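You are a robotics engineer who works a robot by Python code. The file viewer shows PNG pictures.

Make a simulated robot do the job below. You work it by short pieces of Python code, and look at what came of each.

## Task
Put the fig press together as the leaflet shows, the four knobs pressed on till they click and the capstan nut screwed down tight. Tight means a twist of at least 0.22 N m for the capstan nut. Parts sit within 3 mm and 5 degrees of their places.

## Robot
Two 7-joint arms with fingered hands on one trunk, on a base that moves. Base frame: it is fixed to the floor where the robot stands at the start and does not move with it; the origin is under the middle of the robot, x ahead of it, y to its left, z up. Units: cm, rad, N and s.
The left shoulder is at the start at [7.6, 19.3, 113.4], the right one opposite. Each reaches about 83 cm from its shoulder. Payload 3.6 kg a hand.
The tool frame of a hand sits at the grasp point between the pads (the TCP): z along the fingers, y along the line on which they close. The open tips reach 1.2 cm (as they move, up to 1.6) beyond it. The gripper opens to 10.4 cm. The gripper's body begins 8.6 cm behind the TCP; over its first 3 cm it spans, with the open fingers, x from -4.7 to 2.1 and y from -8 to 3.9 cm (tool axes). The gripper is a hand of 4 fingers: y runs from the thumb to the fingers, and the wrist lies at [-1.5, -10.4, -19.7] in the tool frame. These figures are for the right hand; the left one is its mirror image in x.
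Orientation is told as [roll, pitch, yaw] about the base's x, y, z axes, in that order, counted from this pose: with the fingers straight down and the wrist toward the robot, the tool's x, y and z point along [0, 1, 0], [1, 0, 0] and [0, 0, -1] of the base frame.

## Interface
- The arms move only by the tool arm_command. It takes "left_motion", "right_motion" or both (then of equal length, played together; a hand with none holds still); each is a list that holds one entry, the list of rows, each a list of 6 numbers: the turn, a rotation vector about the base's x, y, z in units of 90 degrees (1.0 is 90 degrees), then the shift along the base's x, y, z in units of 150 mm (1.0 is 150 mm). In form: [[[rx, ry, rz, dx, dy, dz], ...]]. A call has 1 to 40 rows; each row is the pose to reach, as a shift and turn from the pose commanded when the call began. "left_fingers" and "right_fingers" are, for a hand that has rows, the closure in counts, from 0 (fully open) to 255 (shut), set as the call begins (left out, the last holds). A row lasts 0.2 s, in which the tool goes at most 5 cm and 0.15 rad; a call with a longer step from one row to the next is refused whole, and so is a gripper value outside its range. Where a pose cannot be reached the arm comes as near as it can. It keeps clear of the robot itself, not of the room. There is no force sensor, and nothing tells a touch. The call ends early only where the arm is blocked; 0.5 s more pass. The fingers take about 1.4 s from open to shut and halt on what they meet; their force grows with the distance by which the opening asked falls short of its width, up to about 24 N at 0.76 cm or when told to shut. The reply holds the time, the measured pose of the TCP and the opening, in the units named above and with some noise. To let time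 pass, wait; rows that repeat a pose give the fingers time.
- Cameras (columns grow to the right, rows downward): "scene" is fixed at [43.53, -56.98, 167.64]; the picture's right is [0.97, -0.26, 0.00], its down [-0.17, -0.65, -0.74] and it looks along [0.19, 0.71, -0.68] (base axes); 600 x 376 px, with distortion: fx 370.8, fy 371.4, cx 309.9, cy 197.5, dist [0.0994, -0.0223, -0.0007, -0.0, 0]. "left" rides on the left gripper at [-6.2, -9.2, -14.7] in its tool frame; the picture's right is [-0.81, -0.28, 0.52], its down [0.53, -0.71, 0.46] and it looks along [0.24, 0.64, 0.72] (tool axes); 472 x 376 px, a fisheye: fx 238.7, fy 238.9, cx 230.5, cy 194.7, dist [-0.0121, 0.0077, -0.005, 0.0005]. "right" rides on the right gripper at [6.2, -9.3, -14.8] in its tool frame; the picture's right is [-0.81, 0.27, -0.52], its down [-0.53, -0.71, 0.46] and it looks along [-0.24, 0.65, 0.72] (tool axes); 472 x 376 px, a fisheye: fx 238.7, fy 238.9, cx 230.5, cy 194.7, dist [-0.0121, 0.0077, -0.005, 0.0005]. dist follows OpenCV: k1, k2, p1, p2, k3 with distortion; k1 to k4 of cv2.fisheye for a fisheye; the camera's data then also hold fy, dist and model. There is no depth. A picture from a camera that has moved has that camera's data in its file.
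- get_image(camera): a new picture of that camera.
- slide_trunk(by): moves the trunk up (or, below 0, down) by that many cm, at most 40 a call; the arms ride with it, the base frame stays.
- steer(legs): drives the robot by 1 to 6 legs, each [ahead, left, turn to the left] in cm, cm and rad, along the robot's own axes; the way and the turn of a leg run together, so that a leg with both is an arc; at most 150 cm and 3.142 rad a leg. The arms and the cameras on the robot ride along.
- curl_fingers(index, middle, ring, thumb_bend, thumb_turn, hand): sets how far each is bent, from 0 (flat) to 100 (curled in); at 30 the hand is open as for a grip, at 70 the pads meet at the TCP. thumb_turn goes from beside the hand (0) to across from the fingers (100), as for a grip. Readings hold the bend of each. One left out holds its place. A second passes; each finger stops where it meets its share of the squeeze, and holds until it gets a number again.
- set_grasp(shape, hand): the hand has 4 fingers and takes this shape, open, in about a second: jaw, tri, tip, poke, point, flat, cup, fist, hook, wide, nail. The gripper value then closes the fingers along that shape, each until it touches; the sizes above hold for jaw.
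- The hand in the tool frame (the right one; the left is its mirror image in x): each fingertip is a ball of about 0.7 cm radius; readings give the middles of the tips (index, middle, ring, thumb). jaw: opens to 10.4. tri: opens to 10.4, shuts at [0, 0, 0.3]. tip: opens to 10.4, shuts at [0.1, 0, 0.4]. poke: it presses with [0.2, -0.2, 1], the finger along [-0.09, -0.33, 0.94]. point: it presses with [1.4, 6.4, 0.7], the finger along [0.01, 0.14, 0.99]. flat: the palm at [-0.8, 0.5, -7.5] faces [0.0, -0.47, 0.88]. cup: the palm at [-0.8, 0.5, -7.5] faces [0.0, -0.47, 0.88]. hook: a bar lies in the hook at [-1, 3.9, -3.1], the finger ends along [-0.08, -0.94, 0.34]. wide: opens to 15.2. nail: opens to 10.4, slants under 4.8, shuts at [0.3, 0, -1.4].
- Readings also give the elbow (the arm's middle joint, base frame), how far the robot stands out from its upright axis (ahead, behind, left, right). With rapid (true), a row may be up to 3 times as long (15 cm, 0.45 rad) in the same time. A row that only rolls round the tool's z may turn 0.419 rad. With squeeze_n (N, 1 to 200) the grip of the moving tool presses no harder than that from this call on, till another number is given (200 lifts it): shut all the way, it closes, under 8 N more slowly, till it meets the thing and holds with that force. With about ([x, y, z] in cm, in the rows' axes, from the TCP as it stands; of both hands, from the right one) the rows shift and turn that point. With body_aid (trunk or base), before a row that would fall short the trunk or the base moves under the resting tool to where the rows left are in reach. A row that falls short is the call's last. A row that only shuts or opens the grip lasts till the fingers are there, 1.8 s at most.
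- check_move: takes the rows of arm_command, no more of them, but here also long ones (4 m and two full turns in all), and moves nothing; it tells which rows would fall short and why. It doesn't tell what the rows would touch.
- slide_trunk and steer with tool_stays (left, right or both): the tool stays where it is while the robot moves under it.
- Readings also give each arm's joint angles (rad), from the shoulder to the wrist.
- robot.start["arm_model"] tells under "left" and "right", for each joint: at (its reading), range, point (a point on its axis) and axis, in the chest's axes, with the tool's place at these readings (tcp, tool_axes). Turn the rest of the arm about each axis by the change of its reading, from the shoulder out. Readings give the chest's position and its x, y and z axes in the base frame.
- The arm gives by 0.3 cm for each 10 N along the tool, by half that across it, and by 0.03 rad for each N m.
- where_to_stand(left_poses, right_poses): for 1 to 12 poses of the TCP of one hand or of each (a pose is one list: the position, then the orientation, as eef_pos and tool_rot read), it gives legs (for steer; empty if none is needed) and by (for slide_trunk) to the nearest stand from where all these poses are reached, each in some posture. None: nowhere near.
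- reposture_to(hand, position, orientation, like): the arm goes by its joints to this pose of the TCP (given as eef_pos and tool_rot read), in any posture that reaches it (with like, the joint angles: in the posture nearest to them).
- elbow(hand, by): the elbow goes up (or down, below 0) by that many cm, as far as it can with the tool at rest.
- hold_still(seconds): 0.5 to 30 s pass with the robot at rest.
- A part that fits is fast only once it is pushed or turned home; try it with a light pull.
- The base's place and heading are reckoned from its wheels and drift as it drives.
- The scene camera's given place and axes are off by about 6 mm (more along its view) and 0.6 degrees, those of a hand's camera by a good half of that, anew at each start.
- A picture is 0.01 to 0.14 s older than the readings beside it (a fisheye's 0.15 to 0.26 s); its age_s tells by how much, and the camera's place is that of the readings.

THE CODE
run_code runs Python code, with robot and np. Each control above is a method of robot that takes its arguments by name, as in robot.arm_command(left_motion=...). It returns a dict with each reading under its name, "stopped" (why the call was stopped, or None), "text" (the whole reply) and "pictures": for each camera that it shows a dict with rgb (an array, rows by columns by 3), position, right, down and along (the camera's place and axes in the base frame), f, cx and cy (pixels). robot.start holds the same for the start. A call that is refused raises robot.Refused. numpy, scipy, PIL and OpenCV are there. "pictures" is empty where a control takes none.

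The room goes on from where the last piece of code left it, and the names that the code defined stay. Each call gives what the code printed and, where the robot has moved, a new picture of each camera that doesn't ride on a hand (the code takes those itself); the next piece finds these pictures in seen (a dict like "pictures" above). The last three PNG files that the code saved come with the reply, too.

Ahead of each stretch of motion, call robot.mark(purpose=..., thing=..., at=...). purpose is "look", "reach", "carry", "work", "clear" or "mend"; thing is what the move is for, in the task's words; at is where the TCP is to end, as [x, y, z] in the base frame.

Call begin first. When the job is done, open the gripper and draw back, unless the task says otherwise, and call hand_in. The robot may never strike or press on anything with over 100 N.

Request:
begin()

```text
The code runs in /workdir/runs/start0.
time_s: 0.0
left_eef_pos: [34.91, 46.48, 116.69]
left_tool_rot: [-0.001, 0.001, -0.001]
left_width: 10.37
left_shape: jaw
left_bend: [30.0, 30.0, 30.0, 30.0, 97.0]
left_fingertips: [[-0.59, 5.78, 0.32], [1.07, 5.93, 0.44], [2.86, 6.0, 0.04], [0.02, -5.91, 0.19]]
left_joint angles: [0.337, 1.461, 1.176, 1.862, 1.595, -1.908, 0.201]
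left_elbow: [8.24, 50.74, 112.59]
right_eef_pos: [35.39, 3.3, 112.16]
right_tool_rot: [0.0, 0.0, 0.0]
right_width: 10.35
right_shape: jaw
right_bend: [30.0, 30.0, 30.0, 30.0, 97.0]
right_fingertips: [[0.63, 5.8, 0.3], [-1.03, 5.89, 0.42], [-2.85, 5.98, -0.03], [-0.02, -5.9, 0.2]]
right_joint angles: [2.459, 0.237, -1.157, 2.183, -1.618, 2.011, -1.265]
right_elbow: [36.07, -23.92, 125.07]
trunk travel left (down, up): [-36.8, 16.9]
robot x, y, heading: [0.28, 0.03, 0.001]
stands out: [43.9, 26.8, 57.6, 31.2]
chest position: [5.94, 0.03, 114.46]
chest axes: [[0.8611, 0.0, -0.5085], [0.0, 1.0, 0.0], [0.5085, 0.0, 0.8611]]
at 0 s; pictures: scene
```

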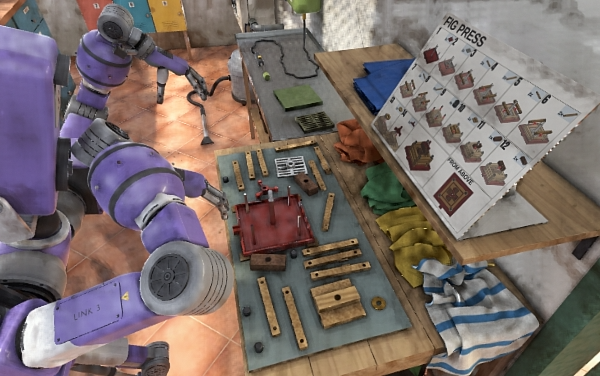

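```python
from PIL import Image
import cv2, json
print({k:v for k,v in robot.start.items() if k not in('pictures','text')})
print(robot.start['text'])
P={}
for c in ['scene','left','right']:
    r=robot.get_image(camera=c)
    p=r['pictures'][c]; P[c]=p
    print(c,{k:v for k,v in p.items() if k!='rgb'})
    im=Image.fromarray(p['rgb']); im=im.resize((im.width*3,im.height*3),Image.LANCZOS); im.save(f'{c}0.png')
```

```text
{'stopped': None, 'time_s': 0.0, 'left_eef_pos': [34.91, 46.48, 116.69], 'left_tool_rot': [-0.001, 0.001, -0.001], 'left_width': 10.37, 'left_shape': 'jaw', 'left_bend': [30.0, 30.0, 30.0, 30.0, 97.0], 'left_fingertips': [[-0.59, 5.78, 0.32], [1.07, 5.93, 0.44], [2.86, 6.0, 0.04], [0.02, -5.91, 0.19]], 'left_joint angles': [0.337, 1.461, 1.176, 1.862, 1.595, -1.908, 0.201], 'left_elbow': [8.24, 50.74, 112.59], 'right_eef_pos': [35.39, 3.3, 112.16], 'right_tool_rot': [0.0, 0.0, 0.0], 'right_width': 10.35, 'right_shape': 'jaw', 'right_bend': [30.0, 30.0, 30.0, 30.0, 97.0], 'right_fingertips': [[0.63, 5.8, 0.3], [-1.03, 5.89, 0.42], [-2.85, 5.98, -0.03], [-0.02, -5.9, 0.2]], 'right_joint angles': [2.459, 0.237, -1.157, 2.183, -1.618, 2.011, -1.265], 'right_elbow': [36.07, -23.92, 125.07], 'trunk travel left (down, up)': [-36.8, 16.9], 'robot x, y, heading': [0.28, 0.03, 0.001], 'stands out': [43.9, 26.8, 57.6, 31.2], 'chest position': [5.94, 0.03, 114.46], 'chest axes': [[0.8611, 0.0, -0.5085], [0.0, 1.0, 0.0], [0.5085, 0.0, 0.8611]], 'arm_model': {'left': {'at': [0.33702, 1.46102, 1.17565, 1.86244, 1.59558, -1.90834, 0.20124], 'range': [[-1.15192, 2.96706], [-0.40143, 2.56563], [-2.56563, 2.56563], [0.03491, 2.51327], [-2.86234, 2.86234], [-2.00713, 2.00713], [-3.00197, 3.00197]], 'point': [[2.0, 12.46, 0.0], [2.0, 19.26, 0.0], [2.34, 28.56, -0.97], [3.3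, 50.57, -0.33], [3.89, 51.69, 9.25], [4.81, 47.99, 28.46], [9.89, 47.99, 26.36]], 'axis': [[0.0, -1.0, 0.0], [0.9438, 0.0, 0.3307], [-0.0362, -0.994, 0.1034], [0.9975, -0.0422, -0.0558], [-0.0469, 0.1889, -0.9809], [-0.0766, -0.9797, -0.1851], [-0.9242, 0.0001, 0.3819]], 'slides': [False, False, False, False, False, False, False], 'tcp': [23.83, 46.49, 16.78], 'tool_axes': [[0.0003, 1.0, 0.0004], [0.8612, -0.0004, 0.5083], [0.5083, 0.0002, -0.8612]]}, 'right': {'at': [2.45899, 0.23771, -1.15733, 2.18341, -1.61827, 2.00992, -1.26606], 'range': [[-1.15192, 2.96706], [-0.40143, 2.56563], [-2.56563, 2.56563], [0.03491, 2.51327], [-2.86234, 2.86234], [-2.00713, 2.00713], [-3.00197, 3.00197]], 'point': [[2.0, -12.46, 0.0], [2.0, -19.26, 0.0], [7.74, -21.46, 7.06], [20.62, -24.01, 24.75], [17.21, -15.12, 26.44], [7.49, 1.79, 24.68], [12.58, 1.79, 22.59]], 'axis': [[0.0, -1.0, 0.0], [0.7759, 0.0, -0.6308], [0.6131, -0.2354, 0.7541], [-0.7702, -0.3904, 0.5043], [-0.4963, 0.8635, -0.0894], [-0.3636, -0.3003, -0.8818], [0.9246, -0.0005, -0.381]], 'slides': [False, False, False, False, False, False, False], 'tcp': [26.52, 3.28, 13.02], 'tool_axes': [[0.0004, 1.0, -0.0004], [0.8607, -0.0001, 0.5091], [0.5091, -0.0005, -0.8607]]}}}
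time_s: 0.0
left_eef_pos: [34.91, 46.48, 116.69]
left_tool_rot: [-0.001, 0.001, -0.001]
left_width: 10.37
left_shape: jaw
left_bend: [30.0, 30.0, 30.0, 30.0, 97.0]
left_fingertips: [[-0.59, 5.78, 0.32], [1.07, 5.93, 0.44], [2.86, 6.0, 0.04], [0.02, -5.91, 0.19]]
left_joint angles: [0.337, 1.461, 1.176, 1.862, 1.595, -1.908, 0.201]
left_elbow: [8.24, 50.74, 112.59]
right_eef_pos: [35.39, 3.3, 112.16]
right_tool_rot: [0.0, 0.0, 0.0]
right_width: 10.35
right_shape: jaw
right_bend: [30.0, 30.0, 30.0, 30.0, 97.0]
right_fingertips: [[0.63, 5.8, 0.3], [-1.03, 5.89, 0.42], [-2.85, 5.98, -0.03], [-0.02, -5.9, 0.2]]
right_joint angles: [2.459, 0.237, -1.157, 2.183, -1.618, 2.011, -1.265]
right_elbow: [36.07, -23.92, 125.07]
trunk travel left (down, up): [-36.8, 16.9]
robot x, y, heading: [0.28, 0.03, 0.001]
stands out: [43.9, 26.8, 57.6, 31.2]
chest position: [5.94, 0.03, 114.46]
chest axes: [[0.8611, 0.0, -0.5085], [0.0, 1.0, 0.0], [0.5085, 0.0, 0.8611]]
scene {'position': array([ 43.53, -56.98, 167.64]), 'right': array([ 0.9663, -0.2574,  0.    ]), 'down': array([-0.174 , -0.6531, -0.7371]), 'along': array([ 0.1897,  0.7122, -0.6758]), 'f': 370.8, 'cx': 309.9, 'cy': 197.5, 'fy': 371.4, 'dist': array([ 0.0994, -0.0223, -0.0007, -0.    ,  0.    ]), 'model': 'radial', 'age_s': 0.087}
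left {'position': array([ 25.8 ,  40.29, 131.42]), 'right': array([-0.2771, -0.8093, -0.518 ]), 'down': array([-0.7115,  0.5351, -0.4554]), 'along': array([ 0.6457,  0.2424, -0.724 ]), 'f': 238.7, 'cx': 230.5, 'cy': 194.7, 'fy': 238.9, 'dist': array([-0.0121,  0.0077, -0.005 ,  0.0005]), 'model': 'fisheye', 'age_s': 0.168}
right {'position': array([ 25.95,   9.54, 127.15]), 'right': array([ 0.2752, -0.8109,  0.5165]), 'down': array([-0.7138, -0.5322, -0.4552]), 'along': array([ 0.6441, -0.2434, -0.7253]), 'f': 238.7, 'cx': 230.5, 'cy': 194.7, 'fy': 238.9, 'dist': array([-0.0121,  0.0077, -0.005 ,  0.0005]), 'model': 'fisheye', 'age_s': 0.217}
at 0 s; pictures: scene0.png, left0.png, right0.png
```

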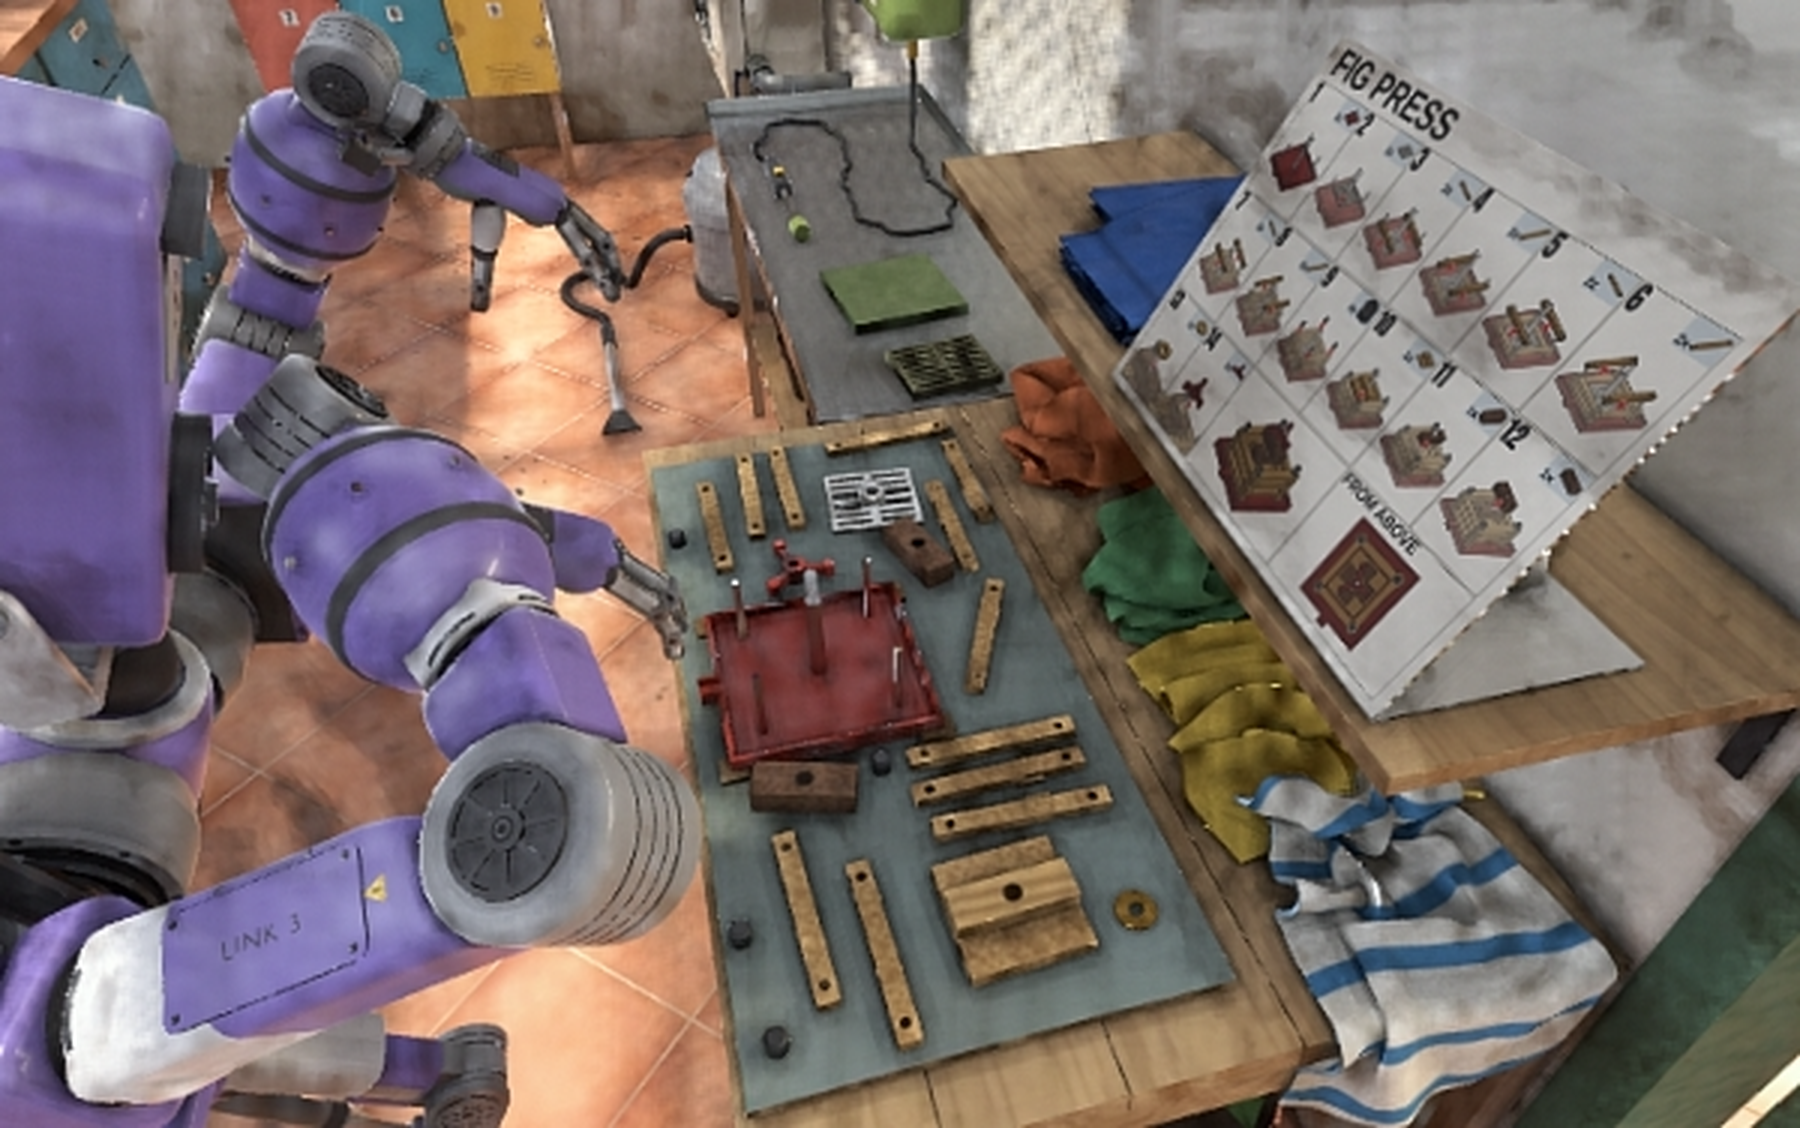

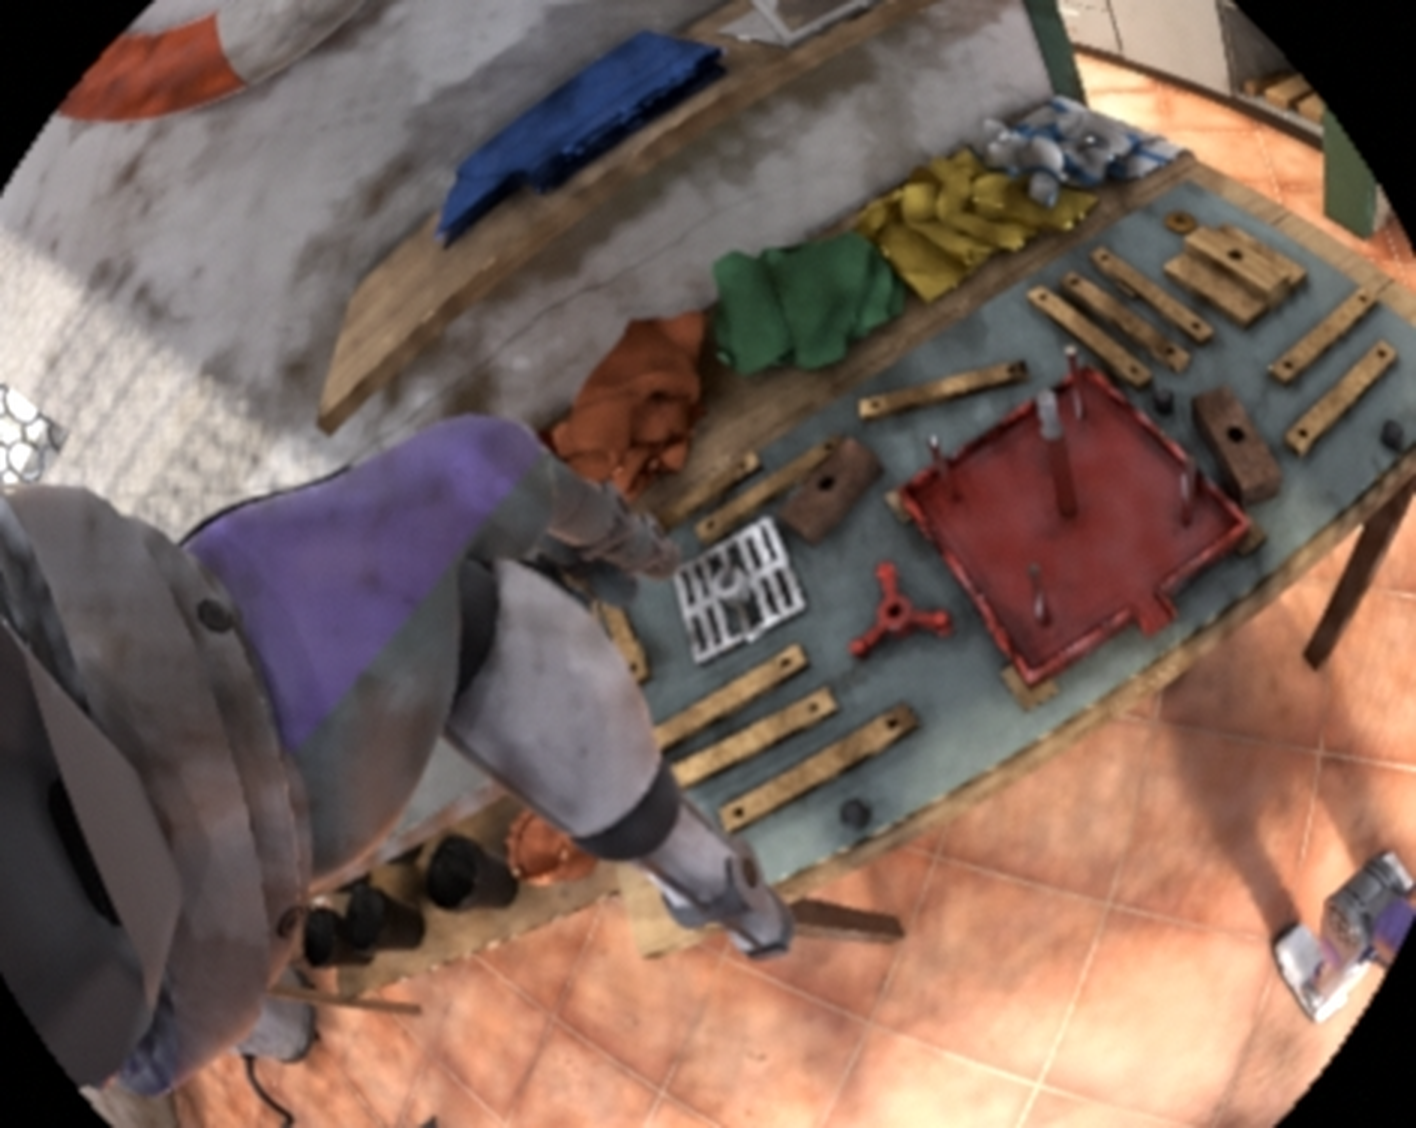

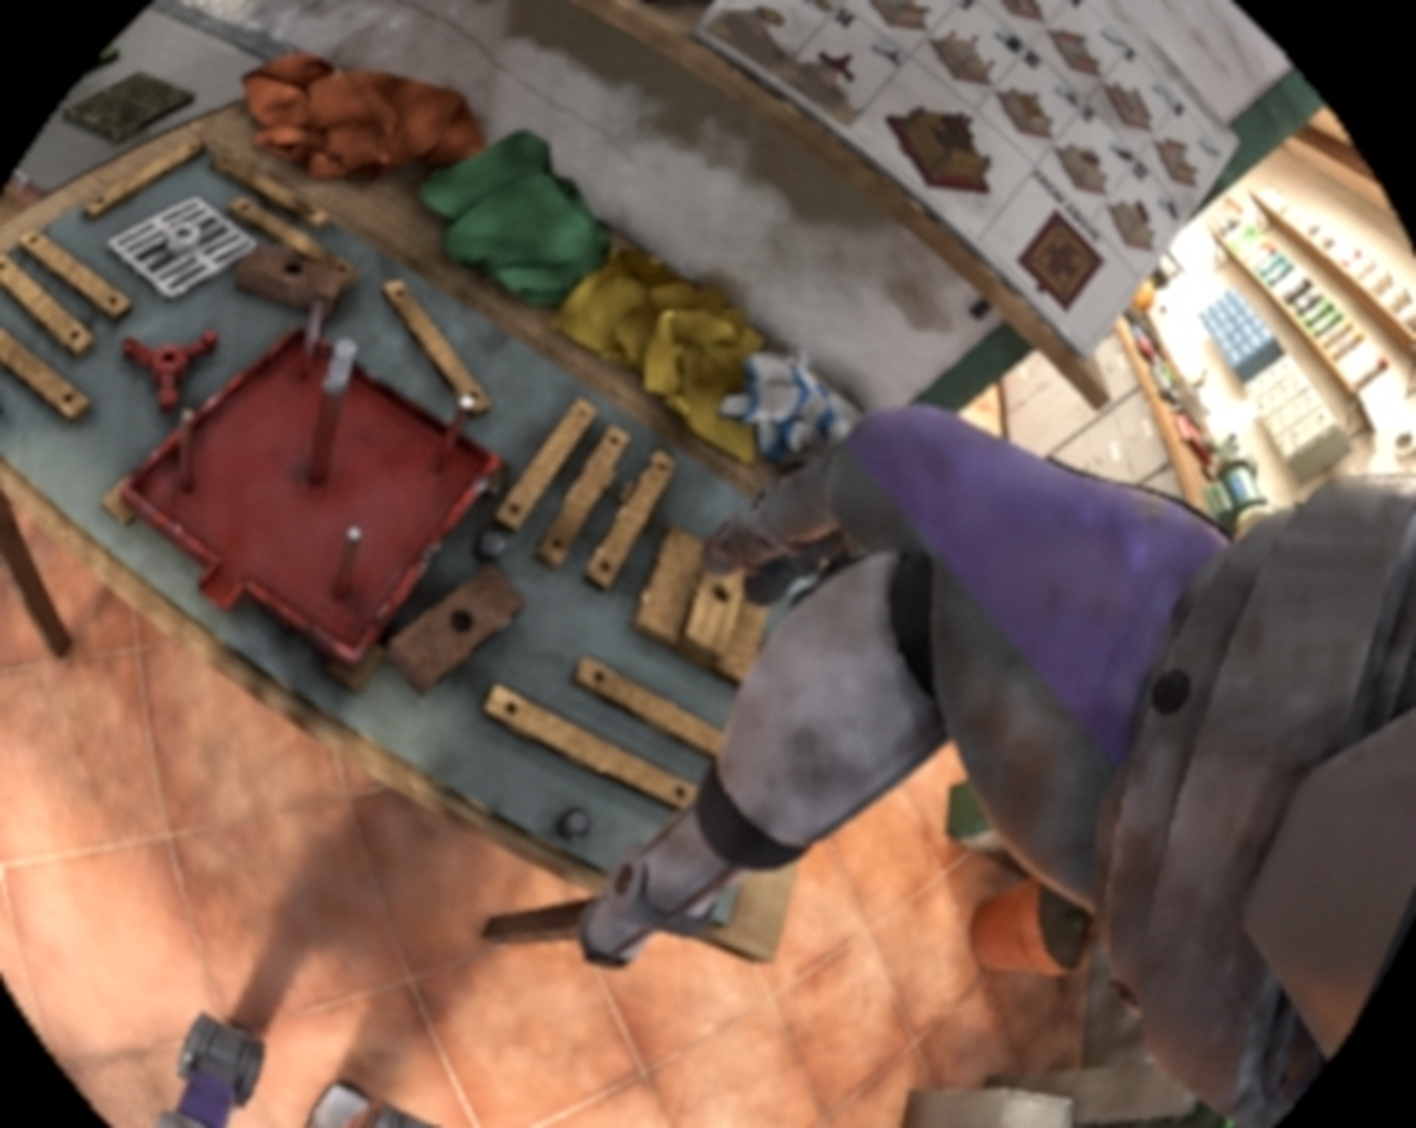

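```python
def grab(c,n=1):
    acc=None
    for i in range(n):
        r=robot.get_image(camera=c); p=r['pictures'][c]
        acc=p['rgb'].astype(float) if acc is None else acc+p['rgb']
    p=dict(p); p['rgb']=np.clip(acc/n,0,255).astype(np.uint8); p['f32']=acc/n
    return p
def crop(p,x0,y0,x1,y1,s,name,grid=0):
    a=p['rgb'] if isinstance(p,dict) else p
    im=cv2.resize(a[y0:y1,x0:x1],None,fx=s,fy=s,interpolation=cv2.INTER_CUBIC)
    if grid:
        im=im.copy()
        for x in range((x0//grid+1)*grid,x1,grid):
            X=int((x-x0+0.5)*s); cv2.line(im,(X,0),(X,8),(255,255,0),1); cv2.putText(im,str(x),(X-12,20),0,0.4,(255,255,0),1)
        for y in range((y0//grid+1)*grid,y1,grid):
            Y=int((y-y0+0.5)*s); cv2.line(im,(0,Y),(8,Y),(255,255,0),1); cv2.putText(im,str(y),(10,Y+4),0,0.4,(255,255,0),1)
    Image.fromarray(im).save(name); return im
S0=grab('scene',12)
r=robot.get_image(camera='scene'); print(r['time_s'])
print(np.abs(S0['f32']-r['pictures']['scene']['rgb']).mean())
# rectify leaflet
src=np.float32([[1330,42],[1800,322],[1375,718],[1115,372]])/3
W,H=1500,1100
M=cv2.getPerspectiveTransform(src-0.33,np.float32([[0,0],[W,0],[W,H],[0,H]]))
o=cv2.warpPerspective(S0['rgb'],M,(W,H),flags=cv2.INTER_LANCZOS4)
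Image.fromarray(o).save('leaf.png')
crop(S0,360,0,600,250,6,'leaf2.png')
crop(S0,205,130,425,376,6,'mat.png',20)
```

```text
Traceback (most recent call last):
  File "code2", line 20, in <module>
    r=robot.get_image(camera='scene'); print(r['time_s'])
                                             ~^^^^^^^^^^
KeyError: 'time_s'
at 0 s; pictures: none, as the robot has not moved
```

```python
print(r.keys(), r['text'])
print(np.abs(S0['f32']-r['pictures']['scene']['rgb']).mean())
src=np.float32([[1330,42],[1800,322],[1375,718],[1115,372]])/3
W,H=1500,1100
M=cv2.getPerspectiveTransform(src-0.33,np.float32([[0,0],[W,0],[W,H],[0,H]]))
o=cv2.warpPerspective(S0['rgb'],M,(W,H),flags=cv2.INTER_LANCZOS4)
Image.fromarray(o).save('leaf.png')
crop(S0,360,0,600,250,6,'leaf2.png')
crop(S0,205,130,425,376,6,'mat.png',20)
```

```text
dict_keys(['stopped', 'text', 'taken', 'pictures']) taken
0.6346809741922774
at 0 s; pictures: leaf.png, leaf2.png, mat.png
```

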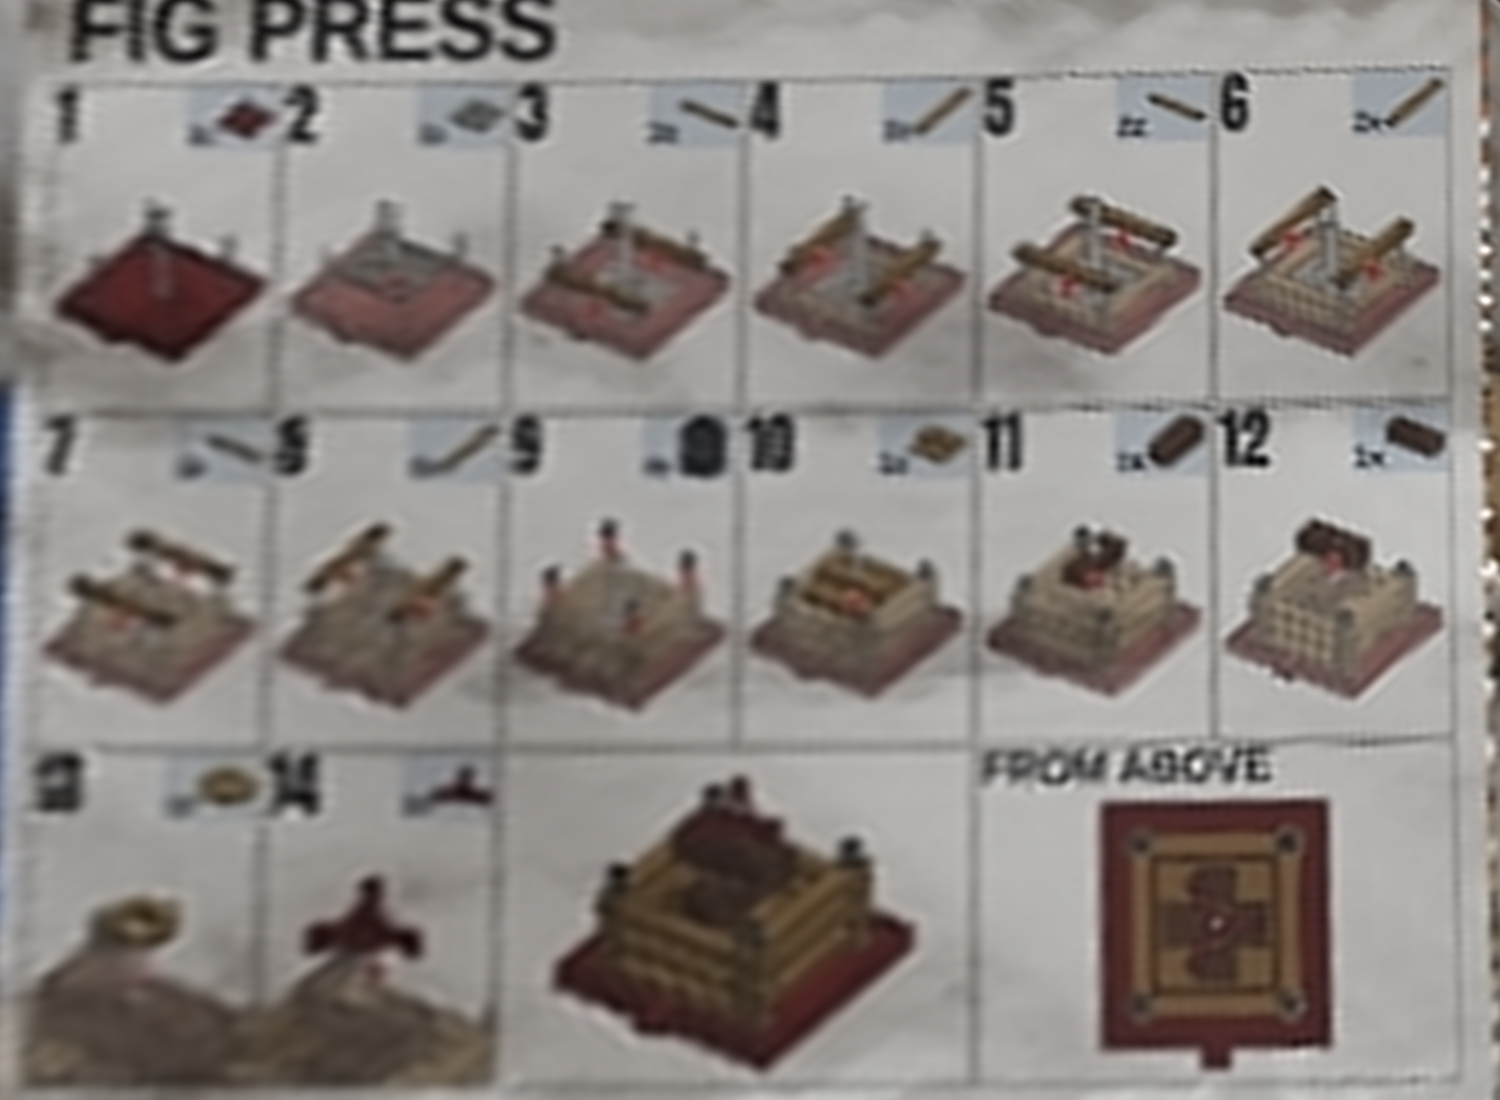

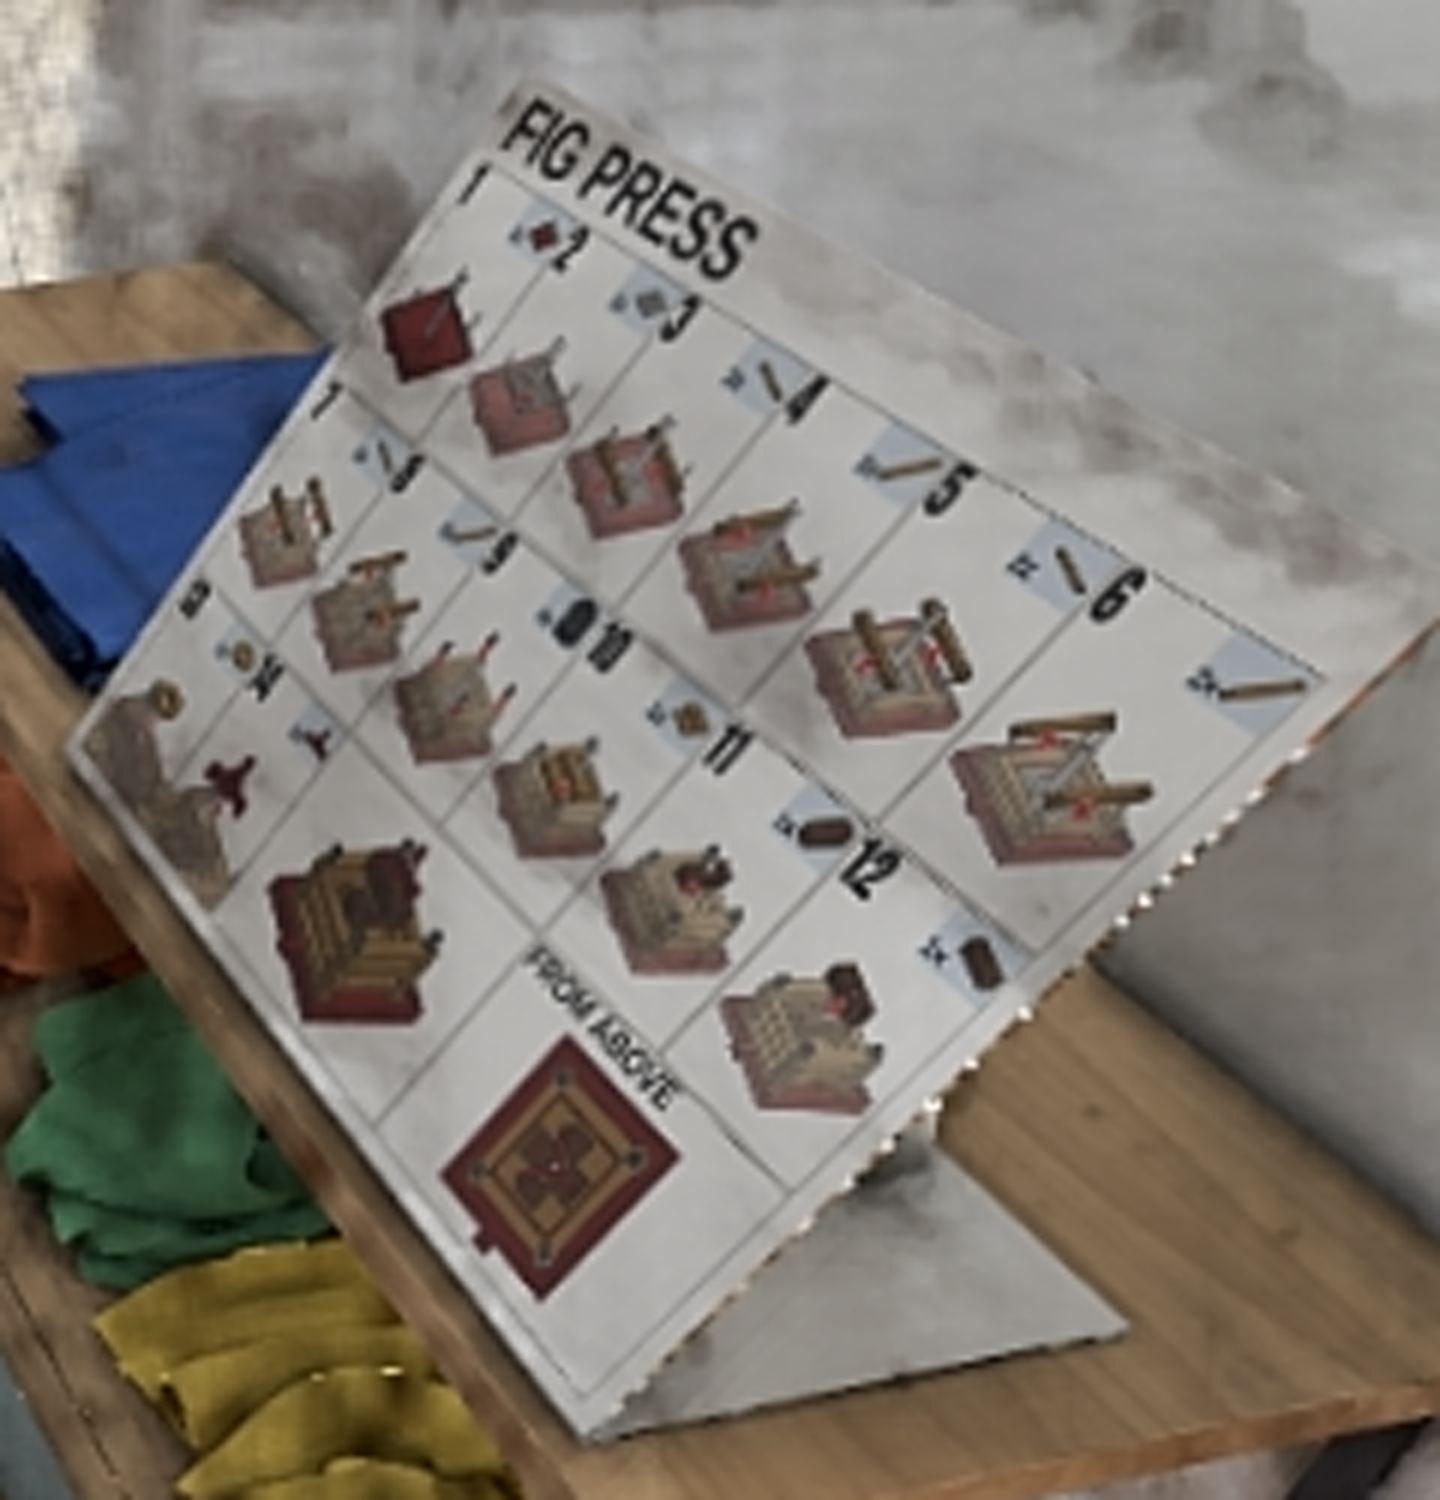

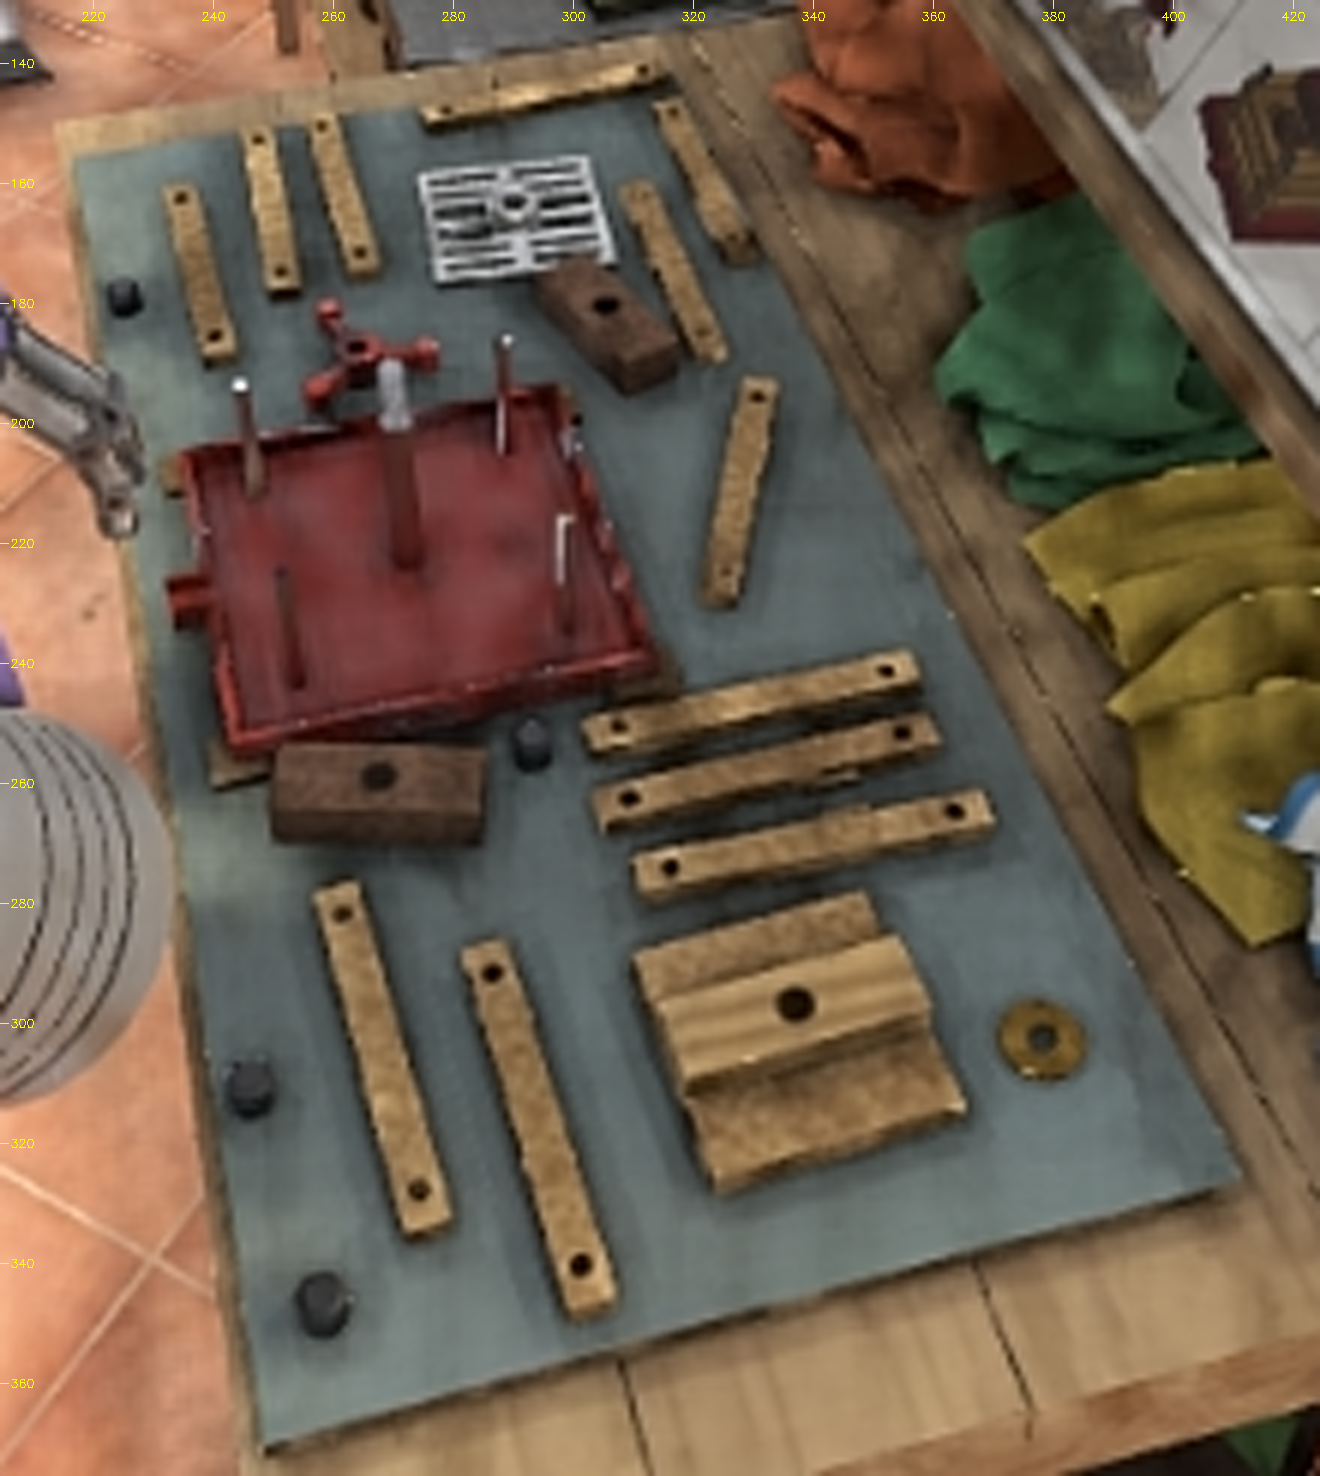

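```python
from scipy.spatial.transform import Rotation as Rot
from scipy.optimize import least_squares
np.set_printoptions(precision=2,suppress=True,linewidth=160)
def camR(p): return np.array([p['right'],p['down'],p['along']],float)
def proj(p,X):
    X=np.atleast_2d(np.array(X,float)); Xc=(X-p['position'])@camR(p).T
    d=p['dist']
    if p['model']=='fisheye':
        r=np.hypot(Xc[:,0],Xc[:,1])+1e-12; th=np.arctan2(r,Xc[:,2])
        td=th*(1+d[0]*th**2+d[1]*th**4+d[2]*th**6+d[3]*th**8)
        x=Xc[:,0]/r*td; y=Xc[:,1]/r*td
    else:
        a=Xc[:,0]/Xc[:,2]; b=Xc[:,1]/Xc[:,2]; r2=a*a+b*b
        k=1+d[0]*r2+d[1]*r2**2+d[4]*r2**3
        x=a*k+2*d[2]*a*b+d[3]*(r2+2*a*a); y=b*k+d[2]*(r2+2*b*b)+2*d[3]*a*b
    return np.c_[x*p['f']+p['cx'],y*p['fy']+p['cy']]
def ray(p,uv):
    uv=np.atleast_2d(np.array(uv,float)); x=(uv[:,0]-p['cx'])/p['f']; y=(uv[:,1]-p['cy'])/p['fy']; d=p['dist']
    if p['model']=='fisheye':
        td=np.hypot(x,y)+1e-12; th=td.copy()
        for i in range(12): th=td/(1+d[0]*th**2+d[1]*th**4+d[2]*th**6+d[3]*th**8)
        v=np.c_[x/td*np.sin(th),y/td*np.sin(th),np.cos(th)]
    else:
        a,b=x.copy(),y.copy()
        for i in range(20):
            r2=a*a+b*b;k=1+d[0]*r2+d[1]*r2**2+d[4]*r2**3
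            a,b=(x-2*d[2]*a*b-d[3]*(r2+2*a*a))/k,(y-d[2]*(r2+2*b*b)-2*d[3]*a*b)/k
        v=np.c_[a,b,np.ones_like(a)]; v/=np.linalg.norm(v,axis=1)[:,None]
    return v@camR(p)
def onz(p,uv,z):
    v=ray(p,uv); t=(z-p['position'][2])/v[:,2]; return p['position']+v*t[:,None]
def tri(obs):
    A=np.zeros((3,3));b=np.zeros(3)
    for p,uv in obs:
        v=ray(p,uv)[0]; Mx=np.eye(3)-np.outer(v,v); A+=Mx; b+=Mx@p['position']
    X=np.linalg.solve(A,b); return X,[ (proj(p,X)[0]-uv).round(1) for p,uv in obs]
L0=grab('left',10); R0=grab('right',10)
crop(L0,190,50,472,300,5,'l.png',20)
crop(R0,0,30,260,300,5,'r.png',20)
```

```text
at 0 s; pictures: l.png, r.png
```

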